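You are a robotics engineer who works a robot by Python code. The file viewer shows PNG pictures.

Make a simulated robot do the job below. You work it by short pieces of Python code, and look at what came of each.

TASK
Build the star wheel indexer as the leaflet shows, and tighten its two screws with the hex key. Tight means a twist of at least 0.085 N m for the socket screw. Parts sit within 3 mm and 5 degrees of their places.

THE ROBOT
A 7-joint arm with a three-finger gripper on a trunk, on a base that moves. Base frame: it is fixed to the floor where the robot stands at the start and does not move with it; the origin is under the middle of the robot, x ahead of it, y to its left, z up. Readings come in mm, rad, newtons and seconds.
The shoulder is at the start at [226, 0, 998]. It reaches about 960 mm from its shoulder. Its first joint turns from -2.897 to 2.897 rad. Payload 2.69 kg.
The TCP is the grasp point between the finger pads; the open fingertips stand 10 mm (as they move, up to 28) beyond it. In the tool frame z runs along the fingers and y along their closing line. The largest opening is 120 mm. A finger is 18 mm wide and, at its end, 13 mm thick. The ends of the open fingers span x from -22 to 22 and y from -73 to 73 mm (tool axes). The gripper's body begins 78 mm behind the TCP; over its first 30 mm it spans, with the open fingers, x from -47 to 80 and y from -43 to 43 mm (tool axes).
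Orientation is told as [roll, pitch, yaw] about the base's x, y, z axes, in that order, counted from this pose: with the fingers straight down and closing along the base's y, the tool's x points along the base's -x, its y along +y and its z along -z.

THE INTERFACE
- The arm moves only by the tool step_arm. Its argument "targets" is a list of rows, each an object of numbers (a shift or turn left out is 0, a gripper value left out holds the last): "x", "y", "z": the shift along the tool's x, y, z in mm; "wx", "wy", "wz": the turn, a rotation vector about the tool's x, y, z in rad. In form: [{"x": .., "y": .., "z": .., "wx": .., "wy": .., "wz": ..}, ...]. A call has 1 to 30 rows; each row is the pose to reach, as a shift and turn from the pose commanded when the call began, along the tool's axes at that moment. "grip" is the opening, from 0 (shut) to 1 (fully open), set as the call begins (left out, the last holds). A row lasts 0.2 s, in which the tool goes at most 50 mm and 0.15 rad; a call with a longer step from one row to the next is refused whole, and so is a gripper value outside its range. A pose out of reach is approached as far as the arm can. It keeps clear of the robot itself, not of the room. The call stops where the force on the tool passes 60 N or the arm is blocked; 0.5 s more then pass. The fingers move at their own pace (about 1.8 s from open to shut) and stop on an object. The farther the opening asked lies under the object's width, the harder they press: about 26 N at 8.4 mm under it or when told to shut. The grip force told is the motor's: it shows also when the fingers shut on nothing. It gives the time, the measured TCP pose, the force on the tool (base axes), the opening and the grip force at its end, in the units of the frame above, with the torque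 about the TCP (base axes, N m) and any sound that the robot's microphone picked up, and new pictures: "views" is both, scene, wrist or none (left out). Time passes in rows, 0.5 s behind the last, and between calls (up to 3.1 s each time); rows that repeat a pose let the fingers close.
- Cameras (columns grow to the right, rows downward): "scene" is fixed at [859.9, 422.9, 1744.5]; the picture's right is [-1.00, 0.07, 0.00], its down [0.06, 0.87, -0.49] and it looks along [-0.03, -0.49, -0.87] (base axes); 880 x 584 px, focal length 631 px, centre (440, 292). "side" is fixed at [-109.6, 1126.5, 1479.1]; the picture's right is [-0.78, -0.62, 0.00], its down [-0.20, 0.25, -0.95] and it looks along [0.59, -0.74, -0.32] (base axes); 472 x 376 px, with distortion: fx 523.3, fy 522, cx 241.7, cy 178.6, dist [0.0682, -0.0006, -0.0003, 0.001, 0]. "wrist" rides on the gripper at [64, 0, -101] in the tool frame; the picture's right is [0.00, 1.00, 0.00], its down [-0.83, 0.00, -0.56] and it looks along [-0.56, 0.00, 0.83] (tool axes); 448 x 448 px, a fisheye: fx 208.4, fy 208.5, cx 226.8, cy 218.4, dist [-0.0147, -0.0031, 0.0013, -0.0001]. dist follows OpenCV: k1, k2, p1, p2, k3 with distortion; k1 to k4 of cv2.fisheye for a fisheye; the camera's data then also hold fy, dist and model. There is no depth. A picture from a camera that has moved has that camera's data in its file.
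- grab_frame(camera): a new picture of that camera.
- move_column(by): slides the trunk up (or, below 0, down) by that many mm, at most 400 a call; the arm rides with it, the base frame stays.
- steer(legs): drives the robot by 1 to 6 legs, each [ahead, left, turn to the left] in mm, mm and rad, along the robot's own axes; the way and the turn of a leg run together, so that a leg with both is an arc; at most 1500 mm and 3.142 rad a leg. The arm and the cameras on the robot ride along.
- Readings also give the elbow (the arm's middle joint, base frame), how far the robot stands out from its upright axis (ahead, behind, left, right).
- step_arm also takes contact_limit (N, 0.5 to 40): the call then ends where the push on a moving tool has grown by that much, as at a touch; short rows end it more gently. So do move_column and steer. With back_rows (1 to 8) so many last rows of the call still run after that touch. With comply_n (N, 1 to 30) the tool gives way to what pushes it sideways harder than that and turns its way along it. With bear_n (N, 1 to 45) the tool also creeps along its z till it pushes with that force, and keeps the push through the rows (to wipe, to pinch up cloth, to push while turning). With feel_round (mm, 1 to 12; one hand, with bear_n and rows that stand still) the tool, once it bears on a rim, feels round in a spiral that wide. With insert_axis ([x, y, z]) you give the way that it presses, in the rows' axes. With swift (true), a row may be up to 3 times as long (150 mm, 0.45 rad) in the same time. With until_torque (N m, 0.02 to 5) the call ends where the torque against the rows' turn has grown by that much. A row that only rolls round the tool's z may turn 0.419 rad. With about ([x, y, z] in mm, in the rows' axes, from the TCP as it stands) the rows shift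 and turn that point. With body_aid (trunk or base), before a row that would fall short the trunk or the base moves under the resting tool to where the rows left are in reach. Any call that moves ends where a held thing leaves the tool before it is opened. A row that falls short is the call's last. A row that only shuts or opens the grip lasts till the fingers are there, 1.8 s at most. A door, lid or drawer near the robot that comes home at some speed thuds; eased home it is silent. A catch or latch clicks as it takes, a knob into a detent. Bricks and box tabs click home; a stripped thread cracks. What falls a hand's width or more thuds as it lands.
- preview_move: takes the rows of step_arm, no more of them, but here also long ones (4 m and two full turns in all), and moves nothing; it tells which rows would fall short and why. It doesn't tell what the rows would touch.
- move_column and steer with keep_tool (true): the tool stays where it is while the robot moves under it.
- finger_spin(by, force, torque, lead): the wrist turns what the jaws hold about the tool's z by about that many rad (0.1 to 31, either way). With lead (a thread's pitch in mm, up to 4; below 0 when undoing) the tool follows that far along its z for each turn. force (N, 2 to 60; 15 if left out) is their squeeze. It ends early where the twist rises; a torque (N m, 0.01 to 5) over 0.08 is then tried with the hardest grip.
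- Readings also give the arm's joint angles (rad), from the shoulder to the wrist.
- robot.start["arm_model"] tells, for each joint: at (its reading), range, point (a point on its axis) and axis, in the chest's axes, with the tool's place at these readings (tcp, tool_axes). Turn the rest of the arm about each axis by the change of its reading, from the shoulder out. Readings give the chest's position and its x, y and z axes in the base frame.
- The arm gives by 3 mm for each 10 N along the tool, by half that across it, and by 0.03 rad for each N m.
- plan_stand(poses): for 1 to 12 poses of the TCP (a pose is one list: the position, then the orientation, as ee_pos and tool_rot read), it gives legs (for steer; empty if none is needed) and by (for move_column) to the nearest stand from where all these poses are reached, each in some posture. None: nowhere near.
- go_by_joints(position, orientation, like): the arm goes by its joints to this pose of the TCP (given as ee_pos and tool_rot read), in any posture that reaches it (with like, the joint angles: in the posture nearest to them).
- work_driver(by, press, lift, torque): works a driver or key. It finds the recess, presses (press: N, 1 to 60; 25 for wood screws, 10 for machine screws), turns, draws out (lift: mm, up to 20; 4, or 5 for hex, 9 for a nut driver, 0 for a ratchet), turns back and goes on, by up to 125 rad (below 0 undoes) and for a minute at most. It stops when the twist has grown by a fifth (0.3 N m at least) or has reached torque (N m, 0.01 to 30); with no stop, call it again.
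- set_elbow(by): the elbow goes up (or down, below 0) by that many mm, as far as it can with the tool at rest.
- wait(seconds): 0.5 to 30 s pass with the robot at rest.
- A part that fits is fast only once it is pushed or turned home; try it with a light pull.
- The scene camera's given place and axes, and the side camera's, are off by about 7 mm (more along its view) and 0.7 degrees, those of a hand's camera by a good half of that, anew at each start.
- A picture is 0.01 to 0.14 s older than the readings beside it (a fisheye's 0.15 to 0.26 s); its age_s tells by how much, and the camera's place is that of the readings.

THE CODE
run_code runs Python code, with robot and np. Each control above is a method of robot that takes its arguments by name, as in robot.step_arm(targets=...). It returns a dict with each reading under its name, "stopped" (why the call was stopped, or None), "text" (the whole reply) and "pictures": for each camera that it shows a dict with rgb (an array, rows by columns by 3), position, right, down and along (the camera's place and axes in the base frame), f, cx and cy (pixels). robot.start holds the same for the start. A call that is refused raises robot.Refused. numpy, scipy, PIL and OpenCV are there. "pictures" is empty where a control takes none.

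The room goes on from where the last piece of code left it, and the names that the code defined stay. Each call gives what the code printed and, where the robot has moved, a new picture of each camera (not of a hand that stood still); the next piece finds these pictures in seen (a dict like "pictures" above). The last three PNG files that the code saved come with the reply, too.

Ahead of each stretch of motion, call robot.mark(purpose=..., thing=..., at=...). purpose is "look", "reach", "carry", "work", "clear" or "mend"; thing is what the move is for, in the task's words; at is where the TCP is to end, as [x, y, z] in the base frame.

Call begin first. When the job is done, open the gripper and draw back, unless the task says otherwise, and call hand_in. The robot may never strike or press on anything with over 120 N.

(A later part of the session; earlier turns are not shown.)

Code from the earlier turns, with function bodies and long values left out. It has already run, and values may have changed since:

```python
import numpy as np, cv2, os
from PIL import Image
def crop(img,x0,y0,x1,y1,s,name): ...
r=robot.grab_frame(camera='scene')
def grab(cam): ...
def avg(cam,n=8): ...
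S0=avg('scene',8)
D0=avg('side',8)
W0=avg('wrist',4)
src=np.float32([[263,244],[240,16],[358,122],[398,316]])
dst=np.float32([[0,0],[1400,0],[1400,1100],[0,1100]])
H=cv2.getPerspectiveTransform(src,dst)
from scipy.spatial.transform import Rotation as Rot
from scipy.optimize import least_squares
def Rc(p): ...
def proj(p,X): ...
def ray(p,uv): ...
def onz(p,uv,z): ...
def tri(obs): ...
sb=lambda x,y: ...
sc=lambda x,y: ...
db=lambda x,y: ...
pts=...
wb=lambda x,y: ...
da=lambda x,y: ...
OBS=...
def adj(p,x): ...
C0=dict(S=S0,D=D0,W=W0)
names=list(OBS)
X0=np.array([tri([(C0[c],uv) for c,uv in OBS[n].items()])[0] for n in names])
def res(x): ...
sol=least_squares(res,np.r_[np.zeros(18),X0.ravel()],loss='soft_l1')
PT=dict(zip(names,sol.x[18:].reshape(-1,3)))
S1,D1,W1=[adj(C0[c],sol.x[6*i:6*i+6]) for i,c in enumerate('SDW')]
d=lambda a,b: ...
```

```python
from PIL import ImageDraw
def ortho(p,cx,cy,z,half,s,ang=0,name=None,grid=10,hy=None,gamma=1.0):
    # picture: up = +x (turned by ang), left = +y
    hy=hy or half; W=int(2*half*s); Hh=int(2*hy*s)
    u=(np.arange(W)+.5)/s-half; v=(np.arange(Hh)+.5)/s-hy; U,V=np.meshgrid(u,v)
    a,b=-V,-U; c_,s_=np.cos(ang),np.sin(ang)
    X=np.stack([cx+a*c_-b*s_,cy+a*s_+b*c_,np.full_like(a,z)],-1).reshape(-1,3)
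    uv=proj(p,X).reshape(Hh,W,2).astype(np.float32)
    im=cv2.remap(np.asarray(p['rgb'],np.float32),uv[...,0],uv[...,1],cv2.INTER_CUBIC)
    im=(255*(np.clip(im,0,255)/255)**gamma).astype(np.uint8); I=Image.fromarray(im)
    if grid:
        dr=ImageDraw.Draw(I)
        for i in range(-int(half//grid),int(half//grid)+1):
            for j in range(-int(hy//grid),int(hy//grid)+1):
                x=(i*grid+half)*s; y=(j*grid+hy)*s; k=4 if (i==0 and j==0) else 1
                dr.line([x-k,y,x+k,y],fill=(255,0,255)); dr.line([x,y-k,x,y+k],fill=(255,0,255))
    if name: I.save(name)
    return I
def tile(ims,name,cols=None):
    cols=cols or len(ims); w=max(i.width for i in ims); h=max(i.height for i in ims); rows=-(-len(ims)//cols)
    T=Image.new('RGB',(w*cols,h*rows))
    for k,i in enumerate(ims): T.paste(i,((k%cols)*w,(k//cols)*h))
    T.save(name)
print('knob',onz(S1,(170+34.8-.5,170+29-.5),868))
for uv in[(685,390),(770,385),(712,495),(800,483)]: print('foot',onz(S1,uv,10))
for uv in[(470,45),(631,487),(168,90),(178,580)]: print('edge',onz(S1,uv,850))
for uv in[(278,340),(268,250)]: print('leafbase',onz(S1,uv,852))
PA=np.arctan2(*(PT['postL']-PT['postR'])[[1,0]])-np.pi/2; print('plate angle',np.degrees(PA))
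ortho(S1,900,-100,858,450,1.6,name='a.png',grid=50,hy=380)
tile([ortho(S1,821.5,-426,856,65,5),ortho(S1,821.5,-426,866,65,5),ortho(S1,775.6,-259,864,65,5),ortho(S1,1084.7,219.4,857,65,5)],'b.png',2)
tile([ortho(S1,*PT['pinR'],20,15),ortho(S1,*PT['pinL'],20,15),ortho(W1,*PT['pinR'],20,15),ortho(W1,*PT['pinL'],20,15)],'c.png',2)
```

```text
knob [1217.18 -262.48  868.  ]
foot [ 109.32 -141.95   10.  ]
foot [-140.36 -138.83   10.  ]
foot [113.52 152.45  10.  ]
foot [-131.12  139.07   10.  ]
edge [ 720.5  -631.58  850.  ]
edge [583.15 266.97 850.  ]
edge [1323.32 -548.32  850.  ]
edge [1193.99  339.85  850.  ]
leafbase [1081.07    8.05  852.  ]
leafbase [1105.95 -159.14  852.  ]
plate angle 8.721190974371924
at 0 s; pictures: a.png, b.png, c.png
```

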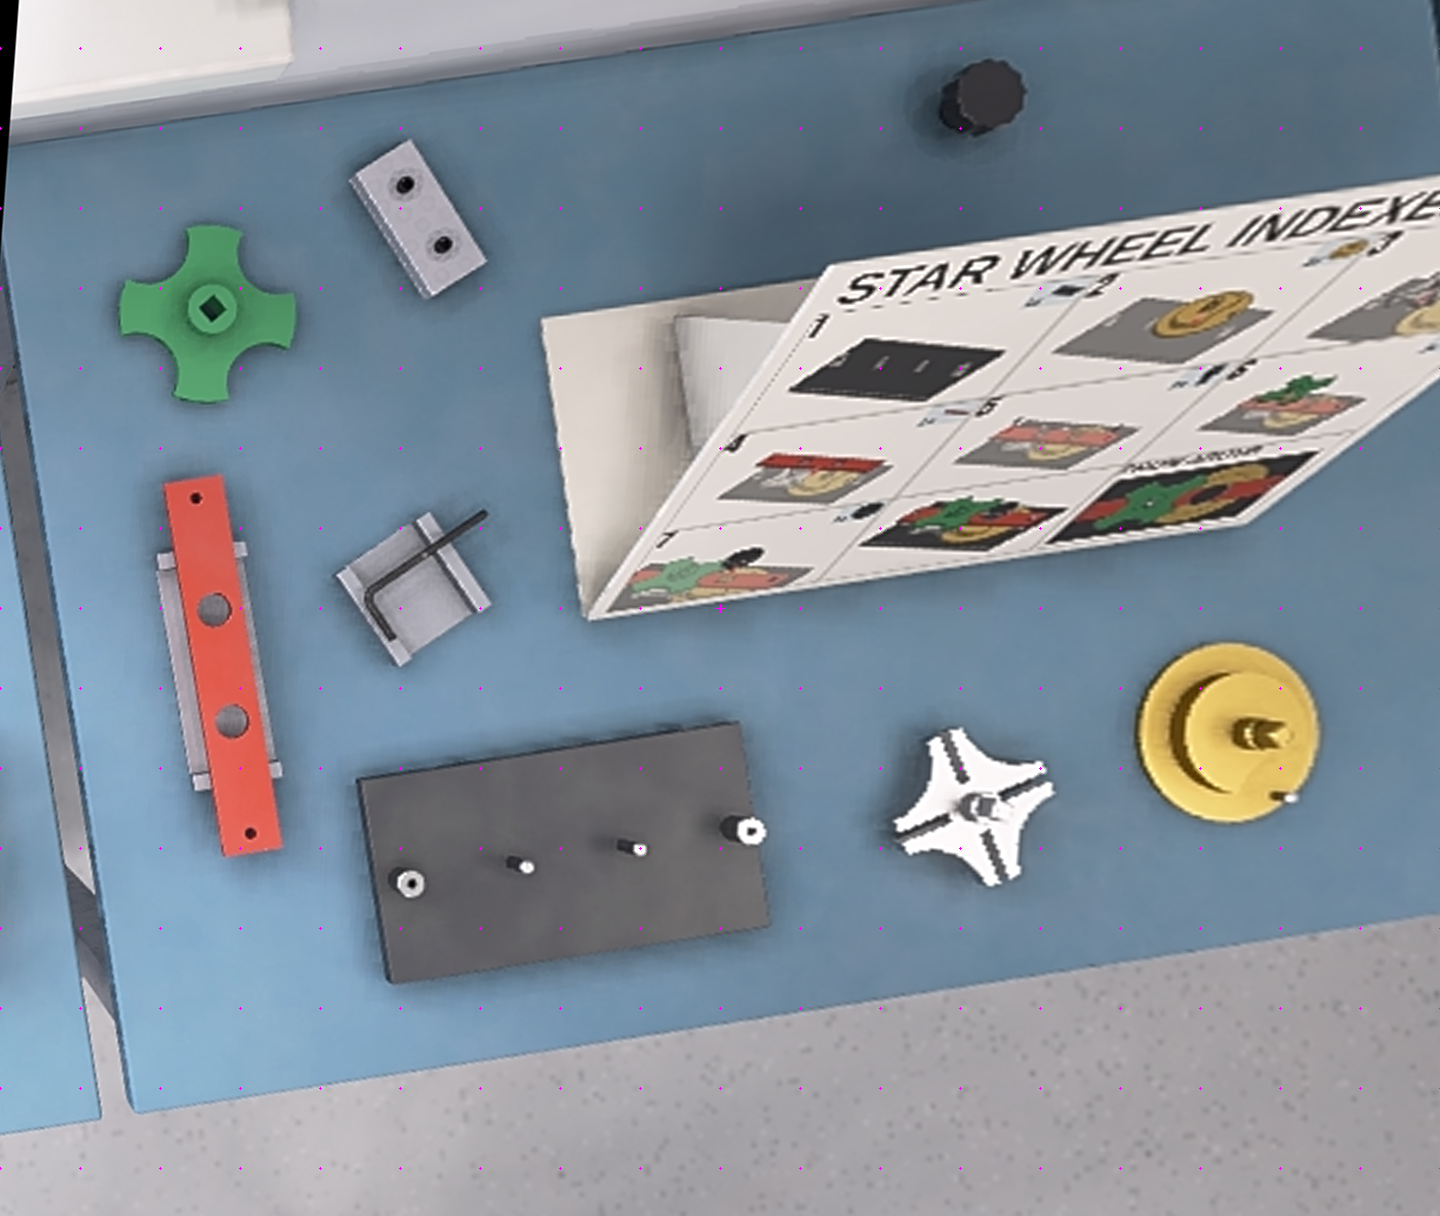

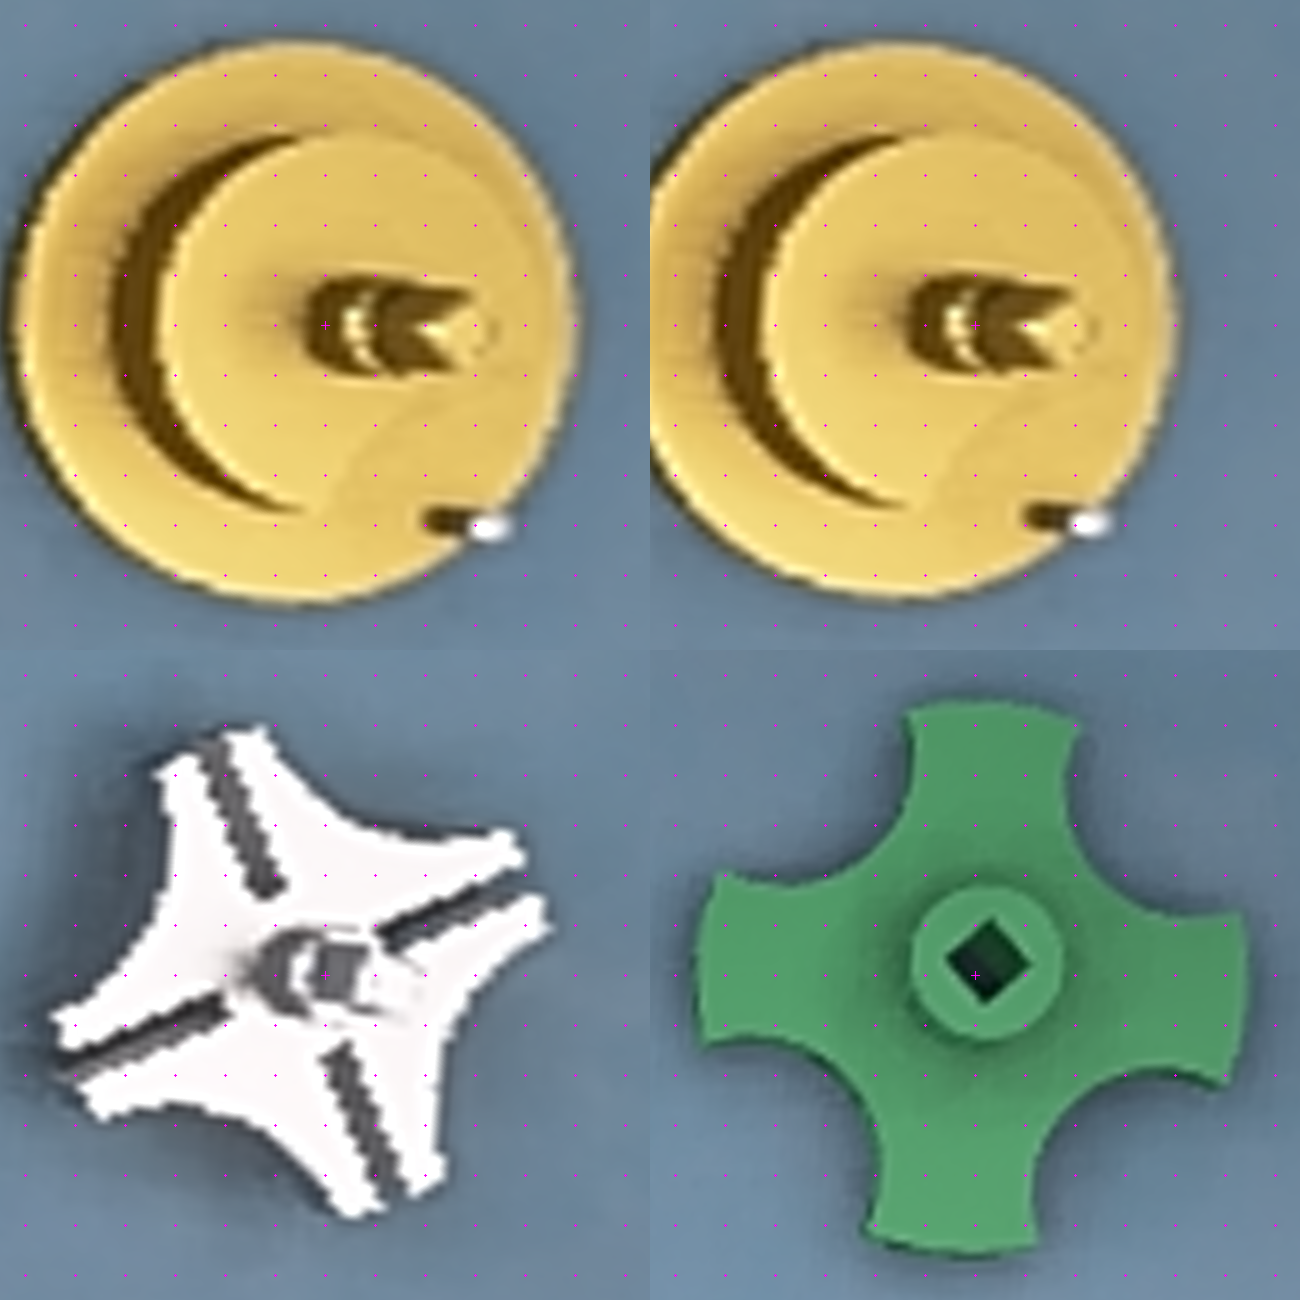

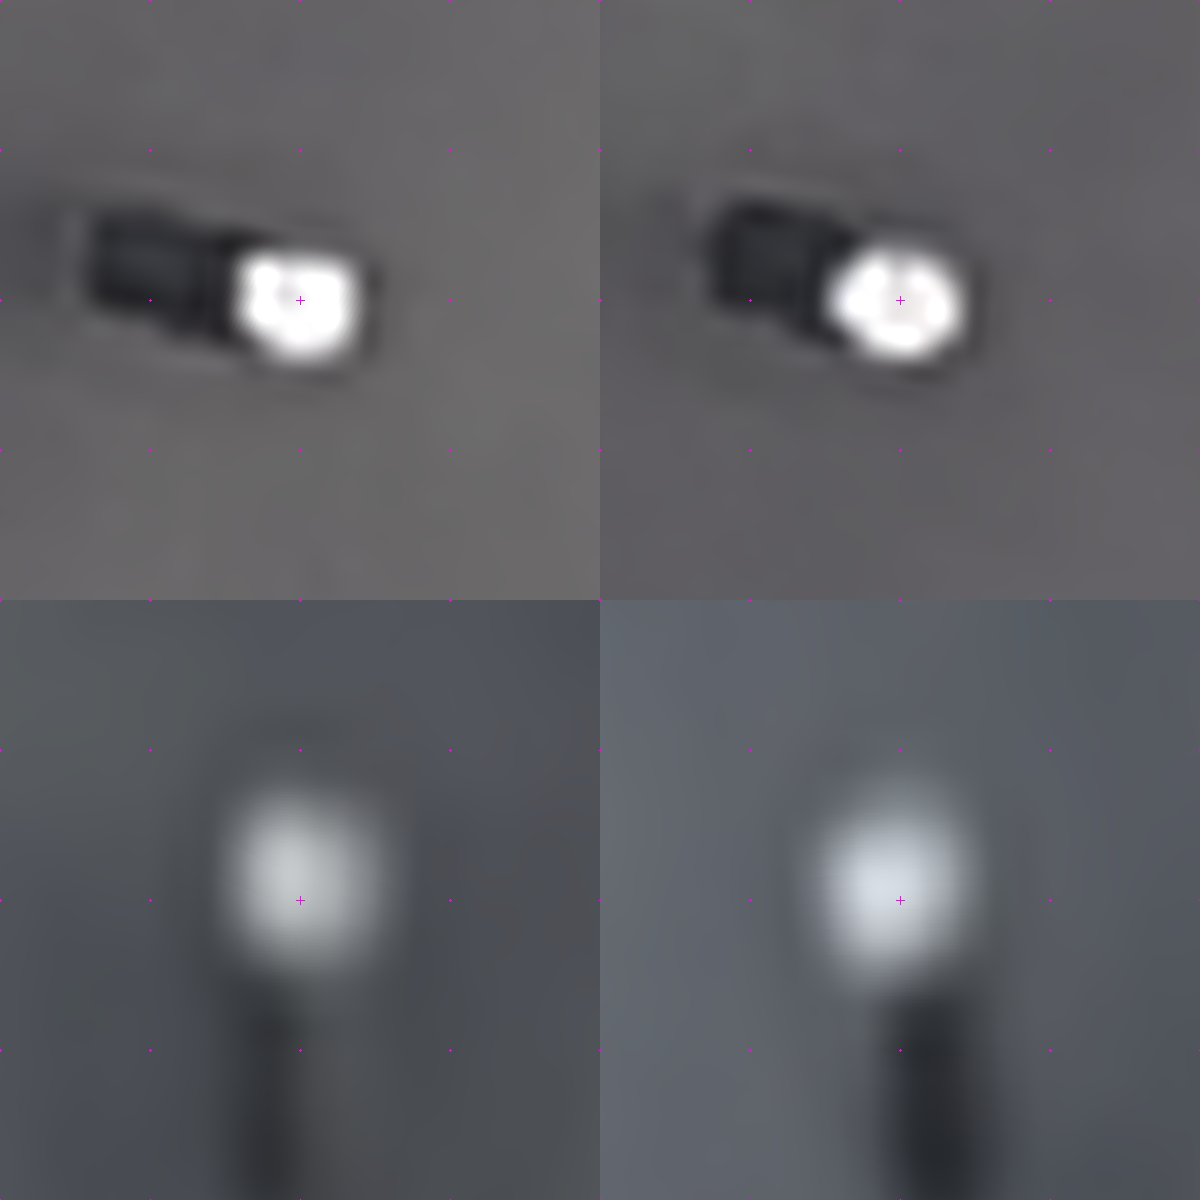

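```python
AM=robot.start['arm_model']; q_at=np.array(AM['at']); JP=np.array(AM['point']); JA=np.array(AM['axis']); JA/=np.linalg.norm(JA,axis=1)[:,None]; JR=np.array(AM['range'])
R0=np.diag([-1.,1,-1])
def Rtool(rpy): return Rot.from_euler('xyz',rpy).as_matrix()@R0
def rpy_of(R): return Rot.from_matrix(R@R0.T).as_euler('xyz')
def fk(q):
    R=np.eye(3); t=np.zeros(3); pts=[]
    for i in range(7):
        pts.append(R@JP[i]+t)
        Ri=Rot.from_rotvec(JA[i]*(q[i]-q_at[i])).as_matrix()
        t=R@(JP[i]-Ri@JP[i])+t; R=R@Ri
    return R@np.array(AM['tcp'])+t, R@np.array(AM['tool_axes']).T, np.array(pts)
def ik(p,R,chest,head,q0,elb=None,w=0.02):
    Rh=Rot.from_euler('z',head).as_matrix(); pl=Rh.T@(np.array(p)-chest); Rl=Rh.T@R
    def f(q):
        a,b,pts=fk(q); r=np.r_[a-pl,300*Rot.from_matrix(b@Rl.T).as_rotvec(),w*(q-q0)*10]
        if elb is not None: r=np.r_[r,0.003*(pts[3][2]-elb)]
        return r
    s=least_squares(f,np.clip(q0,JR[:,0]+1e-3,JR[:,1]-1e-3),bounds=(JR[:,0],JR[:,1]))
    a,b,pts=fk(s.x); return s.x,np.linalg.norm(s.fun[:6]),pts@Rh.T+chest
D=np.radians
poses={'drv':[821,-420,895,0,0,D(-52+90)],'star':[776,-256,895,0,0,0],'pinR':[752,-38,905,0,0,D(9)],'postL':[731,100,912,0,0,D(9)],'postR':[763,-107,912,0,0,D(9)],'bridge':[864,212,885,0,0,D(9)],'scr1':[1162,99,888,0,0,0],'green':[1085,219,885,0,0,0],'knob':[1217,-262,885,0,0,0],'key':[925,95,882,0,0,D(-56)]}
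for g in (['drv','star','pinR','bridge'],['scr1','green','postL','postR','key'],['drv','star','pinR','bridge','scr1','green','postL','postR','key'],['knob'],['knob','pinR'],list(poses)):
    r=robot.plan_stand(poses=[[float(v) for v in poses[k]] for k in g]); print(g,r['text'])
for sh in [(400,-80),(480,100),(500,150),(520,180)]:
    ch=np.array([sh[0]-100,sh[1],998.]); print(sh)
    for k,v in poses.items():
        q,e,pts=ik(v[:3],Rtool(v[3:]),ch,0,np.array([.5,1.9,-.4,1.5,-.3,1.4,-.5]))
        print('  ',k,round(e,1),q,pts[3])
```

```text
['drv', 'star', 'pinR', 'bridge'] legs: [[150.0, -75.0, 0.0]]
by: 0.0
['scr1', 'green', 'postL', 'postR', 'key'] legs: [[375.0, 0.0, 0.0]]
by: -100.0
['drv', 'star', 'pinR', 'bridge', 'scr1', 'green', 'postL', 'postR', 'key'] legs: [[375.0, 0.0, 0.0]]
by: -100.0
['knob'] legs: [[450.0, -150.0, 0.0]]
by: 0.0
['knob', 'pinR'] legs: [[450.0, -300.0, 0.0]]
by: 0.0
['drv', 'star', 'pinR', 'postL', 'postR', 'bridge', 'scr1', 'green', 'knob', 'key'] legs: [[375.0, -75.0, 0.0]]
by: -100.0
(400, -80)
   drv 144.2 [ 1.44  1.58 -1.24  1.92 -1.57  1.92 -3.  ] [ 478.88 -432.76 1012.07]
   star 0.0 [ 1.45  1.64 -1.25  2.04 -1.36  1.82 -2.51] [ 474.78 -432.01 1034.77]
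   pinR 0.0 [ 0.99  1.66 -1.19  2.22 -1.26  1.82 -2.01] [ 622.93 -361.4  1042.43]
   postL 0.0 [ 0.62  1.78 -1.25  2.15 -1.22  1.72 -1.71] [ 704.84 -255.04 1083.38]
   postR 0.0 [ 1.14  1.61 -1.15  2.19 -1.28  1.88 -2.2 ] [ 577.7  -393.68 1027.7 ]
   bridge 0.0 [ 0.24  1.8  -1.49  1.56 -1.34  1.66 -1.96] [ 748.44 -128.63 1082.14]
   scr1 54.6 [-0.13  1.71 -1.35  0.2  -1.77  1.64 -2.82] [ 747.51    1.64 1056.54]
   green 26.7 [-0.31  1.73 -1.48  0.2  -1.63  1.69 -2.63] [ 727.04   62.76 1057.35]
   knob 107.1 [ 0.44  1.72 -1.58  0.49 -1.57  1.5  -3.  ] [ 736.49 -200.99 1052.68]
   key 0.0 [ 0.47  1.83 -1.53  1.54 -1.31  1.62 -1.08] [ 725.75 -205.84 1092.36]
(480, 100)
   drv 0.0 [0.38 1.76 1.48 1.19 1.42 1.72 0.88] [ 794.1   -64.3  1070.15]
   star 4.4 [ 1.75  1.47 -1.14  1.89 -1.53  2.01 -3.  ] [ 448.71 -259.81  977.6 ]
   pinR 0.0 [ 1.55  1.47 -1.05  2.37 -1.25  2.01 -2.44] [ 516.29 -259.37  978.27]
   postL 0.0 [ 1.13  1.47 -0.96  2.51 -1.11  2.01 -1.85] [ 659.98 -213.34  981.22]
   postR 0.0 [ 1.66  1.49 -1.07  2.23 -1.32  2.01 -2.7 ] [ 477.84 -261.57  987.24]
   bridge 0.0 [ 0.8   1.75 -1.33  2.1  -1.29  1.69 -1.95] [ 751.63 -128.01 1069.32]
   scr1 0.0 [ 0.4   1.77 -1.57  0.77 -1.43  1.71 -2.75] [ 819.41   -3.38 1068.5 ]
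   green 0.0 [ 0.43  1.78 -1.53  1.23 -1.39  1.68 -2.33] [ 814.    -16.12 1074.26]
   knob 121.3 [ 0.79  1.74 -1.59  0.75 -1.57  1.49 -3.  ] [ 754.52 -127.96 1057.41]
   key 0.0 [ 1.03  1.82 -1.42  1.96 -1.28  1.61 -1.21] [ 690.09 -178.91 1092.46]
(500, 150)
   drv 0.0 [0.55 1.76 1.5  0.99 1.45 1.73 0.92] [ 781.69  -65.76 1068.41]
   star 38.8 [ 1.79  1.48 -1.15  1.86 -1.56  2.01 -3.  ] [ 452.64 -208.25  981.48]
   pinR 0.0 [ 1.72  1.47 -1.05  2.34 -1.27  2.01 -2.63] [ 478.2  -210.57  978.81]
   postL 0.0 [ 1.35  1.46 -0.93  2.54 -1.08  2.01 -2.03] [ 606.02 -195.4   980.18]
   postR 0.0 [ 1.78  1.5  -1.09  2.18 -1.34  2.01 -2.87] [ 454.53 -208.74  988.15]
   bridge 0.0 [ 0.95  1.7  -1.28  2.2  -1.29  1.73 -2.  ] [ 734.71 -119.37 1054.64]
   scr1 0.0 [ 0.55  1.77 -1.55  0.93 -1.42  1.7  -2.75] [ 819.28   -3.91 1070.31]
   green 0.0 [ 0.58  1.78 -1.5   1.37 -1.38  1.68 -2.34] [ 812.67  -14.75 1075.13]
   knob 134.0 [ 0.87  1.75 -1.61  0.8  -1.57  1.46 -3.  ] [ 754.59  -99.56 1059.33]
   key 0.0 [ 1.17  1.8  -1.39  2.01 -1.29  1.63 -1.29] [ 668.41 -157.94 1085.57]
(520, 180)
   drv 0.0 [0.67 1.76 1.51 0.86 1.47 1.74 0.94] [ 775.33  -66.73 1067.2 ]
   star 60.5 [ 1.83  1.49 -1.16  1.85 -1.57  2.   -3.  ] [ 457.59 -176.05  984.36]
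   pinR 0.0 [ 1.83  1.47 -1.06  2.33 -1.28  2.01 -2.75] [ 459.16 -176.08  979.04]
   postL 1.3 [ 1.51  1.46 -0.91  2.57 -1.05  2.01 -2.16] [ 571.51 -177.61  980.09]
   postR 0.0 [ 1.87  1.5  -1.09  2.15 -1.36  2.01 -2.99] [ 444.9  -173.73  988.58]
   bridge 0.0 [ 1.05  1.65 -1.23  2.27 -1.28  1.77 -2.03] [ 727.64 -113.23 1039.92]
   scr1 0.0 [ 0.66  1.77 -1.54  1.05 -1.41  1.7  -2.74] [ 820.31   -7.82 1071.46]
   green 0.0 [ 0.69  1.78 -1.48  1.48 -1.37  1.68 -2.33] [ 813.93  -16.22 1075.19]
   knob 139.2 [ 0.93  1.75 -1.62  0.84 -1.57  1.45 -3.  ] [ 759.08  -84.07 1060.96]
   key 0.0 [ 1.27  1.78 -1.37  2.06 -1.29  1.65 -1.34] [ 656.91 -144.81 1079.32]
at 0 s; pictures: scene, wrist, side
```

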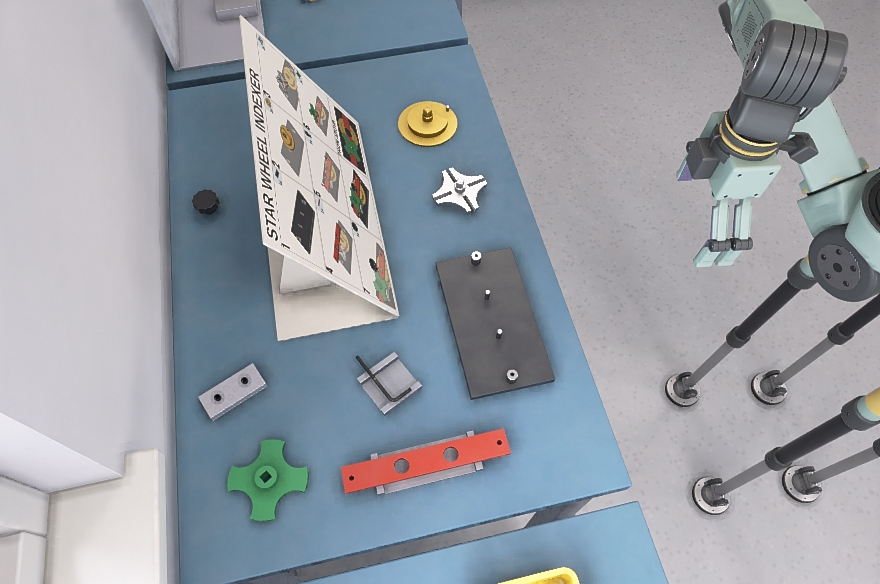

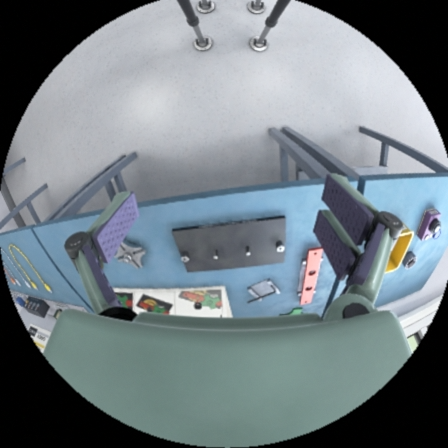

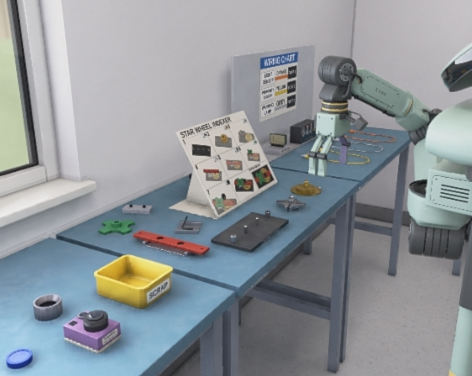

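```python
from scipy.spatial.transform import Slerp
from scipy.interpolate import PchipInterpolator
ST=dict(r=robot.start); VIEWS={}
def upd(r,show=True):
    ST['r']=r
    if show:
        print('t',r['time_s'],'pos',r['ee_pos'],'rot',np.degrees(r['tool_rot']),'F',r['force'],'T',r['ft_torque'],'w',r['width'],'gf',r['gripper_force'],'stop',r['stopped'])
        print('   q',np.array(r['joint angles']),'elb',r['elbow'],'chest',r['chest position'])
        known=('time_s','ee_pos','tool_rot','force:','ft_torque','width','gripper_force','joint angles','elbow','trunk travel','robot x','stands out','chest')
        for l in r['text'].split('\n'):
            if l and not l.startswith(known): print('   >',l)
    return r
def cur(): r=ST['r']; return np.array(r['ee_pos'],float),Rtool(r['tool_rot'])
def Rz(yaw): return Rtool([0,0,D(yaw)])
def row(p0,R0_,p,R):
    t=R0_.T@(np.array(p)-p0); w=Rot.from_matrix(R0_.T@R).as_rotvec()
    return dict(zip(('x','y','z','wx','wy','wz'),[round(float(v),5) for v in np.r_[t,w]]))
def path(wps,v=35,wv=0.11,start=None,nmin=2):
    """smooth eased path through waypoints [(p,R),...]; v mm per row peak"""
    p0,R0_=start or cur(); P=[p0]+[np.array(w[0],float) for w in wps]; Rs=[R0_]
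    for w in wps: Rs.append(Rs[-1] if w[1] is None else w[1])
    c=[0]
    for i in range(1,len(P)):
        c.append(c[-1]+max(np.linalg.norm(P[i]-P[i-1])/v,Rot.from_matrix(Rs[i-1].T@Rs[i]).magnitude()/wv,1e-3))
    fp=PchipInterpolator(c,np.array(P)) if len(P)>2 else (lambda s:P[0]+(P[1]-P[0])*s/c[-1]); fr=Slerp(c,Rot.from_matrix(Rs))
    n=max(nmin,int(np.ceil(c[-1]))+2)
    while True:
        k=np.arange(1,n+1); sp=np.minimum(1,np.minimum(k,n+1-k)/2.6); s=np.clip(np.cumsum(sp)/sp.sum()*c[-1],0,c[-1])
        L=[(fp(x),fr(x).as_matrix()) for x in s]
        pp=np.array([p0]+[l[0] for l in L])
        if np.linalg.norm(np.diff(pp,axis=0),axis=1).max()<49: break
        n+=1
    return L
def rows_of(L,start=None):
    p0,R0_=start or cur(); return [row(p0,R0_,p,R) for p,R in L]
def go(wps,v=35,wv=0.11,hold=0,show=True,**kw):
    L=path(wps,v,wv); L=L+[L[-1]]*hold
    if 'grip' in kw: kw['grip']=float(kw['grip'])
    st=cur()
    while L:
        part,L=L[:30],L[30:]
        r=upd(robot.step_arm(targets=rows_of(part,st),**kw),show); st=part[-1]
        if r['stopped']: break
    return r
def prev(wps,v=35,wv=0.11):
    L=path(wps,v,wv)
    if len(L)>30: L=L[::-1][::2][::-1]
    print(len(L),robot.preview_move(targets=rows_of(L))['text'])
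def mark(purpose,thing,at): robot.mark(purpose=purpose,thing=thing,at=[round(float(x),1) for x in at])
def snap(name,n=3,cams=('wrist',)):
    out={}
    for c in cams:
        if c=='wrist': grab(c)
        out[c]=avg(c,n)
    out['p'],out['R']=cur(); out['width']=ST['r']['width']; VIEWS[name]=out; return out
VIEWS['start']=dict(wrist=W0,scene=S0,side=D0,p=cur()[0],R=cur()[1],width=119.8)
ch=np.array([185+126,-130,998.])
for k,v in dict(drv=[821,-420,900,-52],star=[776,-256,900,-25],pinR=[752,-38,910,9],pinL=[741,31,910,9],bridge=[864,212,885,9],br2=[746,-3,905,-81]).items():
    q,e,pts=ik(v[:3],Rz(v[3]),ch,0,np.array([1.2,1.8,-1.,2,-1.,1.8,-1.9])); print(k,round(e,1),q,pts[3])
mark('reach','brass drive wheel',[687,-143,1101])
r=upd(robot.steer(legs=[[185,-130,0]])); print(r['robot x, y, heading'])
V=snap('A0',cams=('wrist','scene'))
w=V['wrist']; print(V['R'].T@(w['position']-V['p']), Rc(w)@V['R'])
V=VIEWS['start']; w=V['wrist']; print(V['R'].T@(w['position']-V['p']), Rc(w)@V['R'])
```

```text
drv 0.0 [ 1.49  1.72 -1.35  1.73 -1.39  1.77 -1.96] [ 472.77 -481.17 1058.98]
star 0.0 [ 1.41  1.7  -1.25  2.13 -1.29  1.77 -1.94] [ 500.12 -475.86 1055.41]
pinR 0.0 [ 0.9   1.79 -1.23  2.22 -1.19  1.7  -1.91] [ 655.04 -381.62 1087.38]
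pinL 0.0 [ 0.7   1.84 -1.27  2.18 -1.18  1.65 -1.76] [ 696.64 -325.49 1103.12]
bridge 0.0 [ 0.11  1.76 -1.46  1.47 -1.4   1.7  -1.91] [ 765.83 -132.23 1068.31]
br2 0.0 [ 0.89  2.15 -1.4   2.21 -1.01  1.35 -0.41] [ 626.57 -339.28 1199.46]
t 2.0 pos [686.0, -145.3, 1102.9] rot [ 0.    0.   -0.23] F [-0.1, -0.9, 0.4] T [0.03, 0.0, -0.01] w 119.8 gf 0.0 stop None
   q [ 1.22  1.97 -0.76  2.03 -0.77  2.01 -1.97] elb [541.5, -428.8, 1163.4] chest [309.1, -131.7, 996.8]
[180.7, -131.0, -0.001]
[  65.1    -0.26 -100.2 ] [[ 0.01  1.   -0.  ]
 [-0.83  0.   -0.56]
 [-0.56  0.    0.83]]
[  65.9   -0.  -102. ] [[ 0.01  1.   -0.  ]
 [-0.83  0.   -0.56]
 [-0.56  0.01  0.83]]
at 2 s; pictures: scene, wrist, side
```

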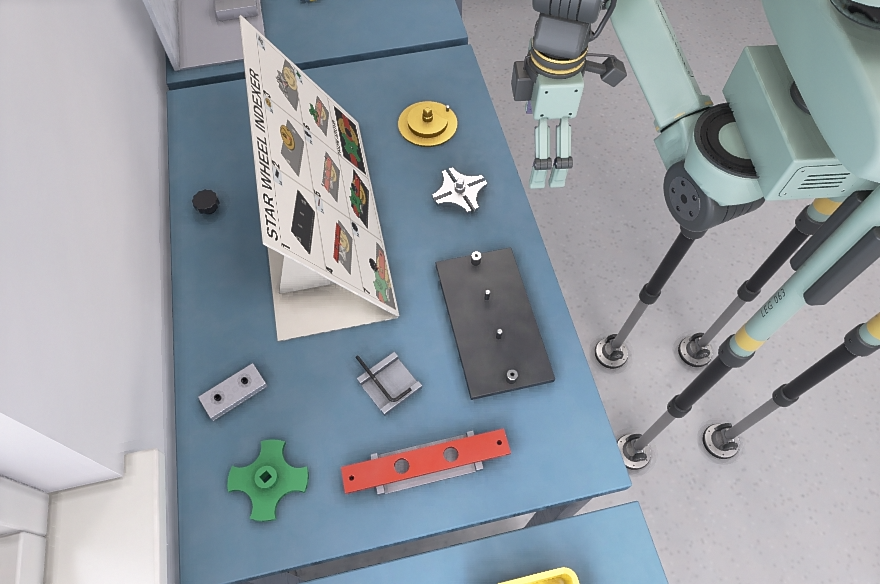

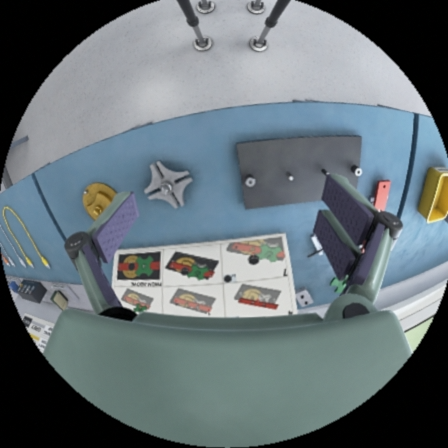

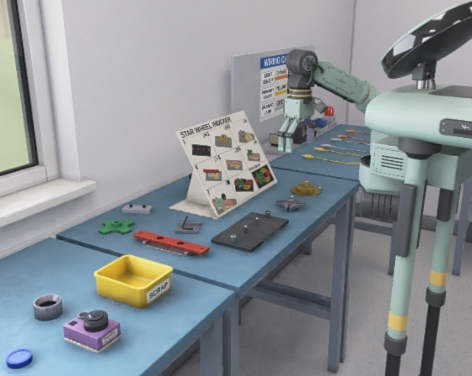

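```python
def campose(w):
    # tool pose implied by the wrist camera's data
    R=Rc(w).T@MNT_R; return w['position']-R@MNT_T,R
MNT_R=Rc(VIEWS['A0']['wrist'])@VIEWS['A0']['R']; MNT_T=np.array([65.,0,-101])
mark('reach','brass drive wheel',[821,-420,903])
r=go([([790,-340,1040],Rz(-35)),([821,-420,965],Rz(-52))],grip=40/120)
V=snap('drv1',cams=('wrist','scene','side'))
w=V['wrist']; print(V['R'].T@(w['position']-V['p'])); print(np.round(Rc(w)@V['R'],4).tolist()); print(np.round(MNT_R,4).tolist())
print([grab('wrist')['position'] for _ in range(3)])
crop(w['rgb'],100,60,350,330,4.5,'a.png')
# leaflet from the wrist picture taken after the drive
def leaf(p,name,W=1400,Hh=1000):
    u,v=np.meshgrid(np.linspace(0,1,W),np.linspace(0,1,Hh))
    X=PT['lfTL']+u[...,None]*(PT['lfTR']-PT['lfTL'])+v[...,None]*(PT['lfBL']-PT['lfTL'])
    uv=proj(p,X.reshape(-1,3)).reshape(Hh,W,2).astype(np.float32)
    Image.fromarray(np.clip(cv2.remap(np.asarray(p['rgb'],np.float32),uv[...,0],uv[...,1],cv2.INTER_CUBIC),0,255).astype(np.uint8)).save(name)
leaf(VIEWS['A0']['wrist'],'b.png')
```

```text
t 4.8 pos [818.9, -421.7, 964.2] rot [ -0.11   0.17 -51.91] F [0.0, -0.7, 0.7] T [-0.02, -0.01, 0.02] w 39.5 gf 0.1 stop None
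   q [ 1.47  1.84 -1.29  1.64 -1.27  1.82 -2.  ] elb [476.7, -472.4, 1103.7] chest [309.5, -130.7, 996.4]
   > joints allow a turn about the tool's z of: [1.396, -1.047]
[  65.39   -0.9  -101.7 ]
[[0.0042, 1.0, -0.0004], [-0.832, 0.0033, -0.5548], [-0.5548, 0.0026, 0.832]]
[[0.006, 1.0, -0.0015], [-0.8311, 0.0041, -0.5562], [-0.5562, 0.0046, 0.8311]]
[array([ 778.2, -370.9, 1066.1]), array([ 778.2, -370.9, 1066.1]), array([ 778.2, -370.9, 1066.1])]
at 5 s; pictures: scene, wrist, side, a.png, b.png
```

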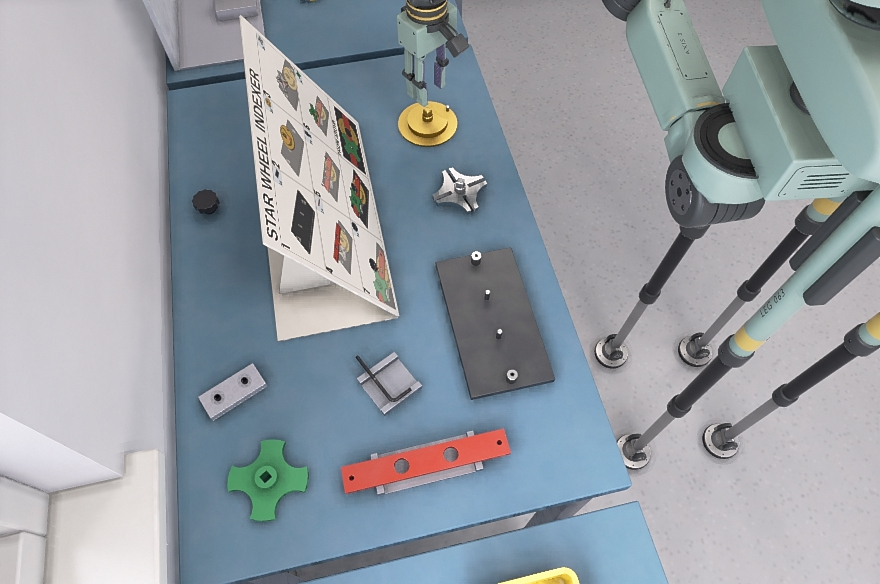

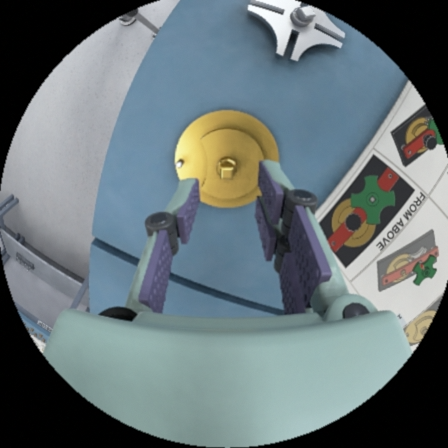

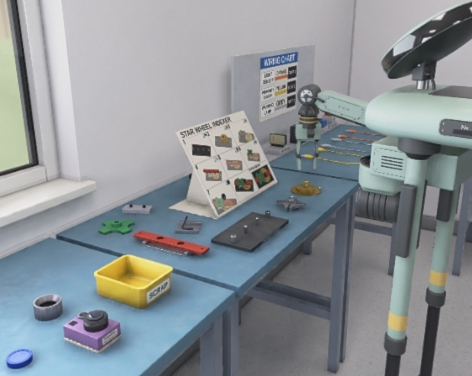

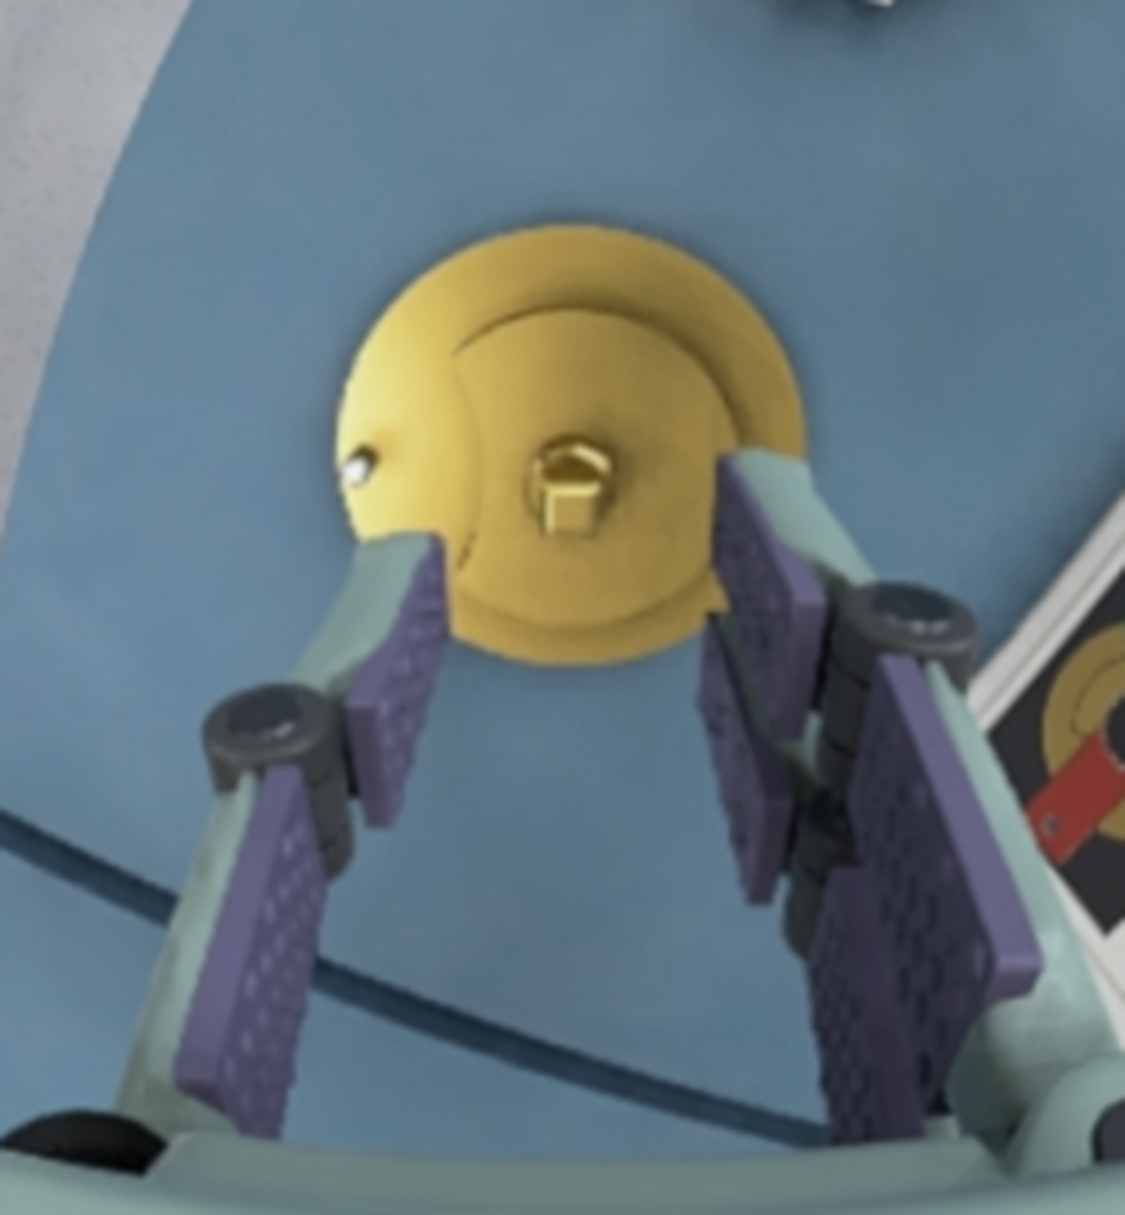

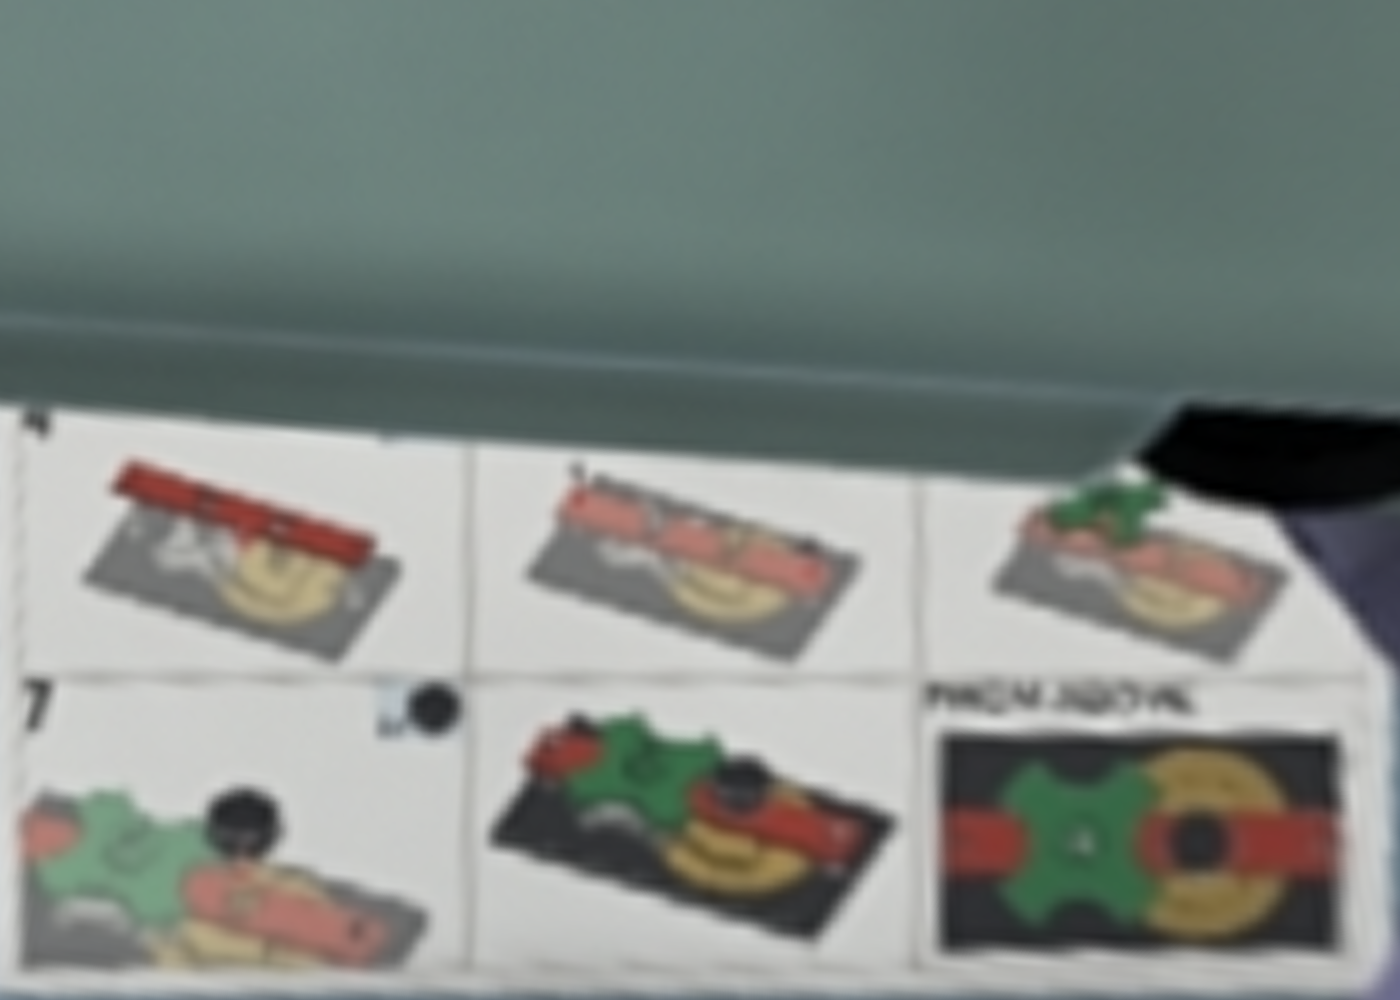

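```python
for k in VIEWS: print(k,np.round(Rc(VIEWS[k]['wrist']),5).tolist(),VIEWS[k]['wrist']['position'])
w=VIEWS['drv1']['wrist']; leaf(w,'c.png')
def gcrop(img,x0,y0,x1,y1,s,name=None,gamma=1.0,pts=None,step=10):
    a=np.asarray(img,np.float32); M=np.array([[1/s,0,x0],[0,1/s,y0]],float)
    o=cv2.warpAffine(a,M,(int((x1-x0)*s),int((y1-y0)*s)),flags=cv2.INTER_CUBIC|cv2.WARP_INVERSE_MAP)
    I=Image.fromarray((255*(np.clip(o,0,255)/255)**gamma).astype(np.uint8)); dr=ImageDraw.Draw(I)
    if pts is not None:
        for P_,col in pts:
            for u,v in np.atleast_2d(P_): x=(u-x0)*s; y=(v-y0)*s; dr.ellipse([x-1.2,y-1.2,x+1.2,y+1.2],fill=col)
    if name: I.save(name)
    return I
gcrop(w['rgb'],160,150,320,280,8,'a.png',0.7)
tile([gcrop(W0['rgb'],80,180,160,270,8,None,0.7),gcrop(W0['rgb'],305,165,385,290,8,None,0.6)],'b.png')
```

```text
start [[-0.0059, 1.0, 0.0006], [0.83, 0.0046, 0.5577], [0.5577, 0.0038, -0.83]] [ 436.7  -13.  1203.1]
A0 [[-0.002, 1.0, 0.0015], [0.8311, 0.0008, 0.5562], [0.5562, 0.0024, -0.8311]] [ 620.9 -145.3 1203.1]
drv1 [[0.7844, 0.6202, -0.0016], [0.5178, -0.6534, 0.5523], [0.3414, -0.4341, -0.8337]] [ 778.2 -370.9 1066.1]
at 5 s; pictures: c.png, a.png, b.png
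```

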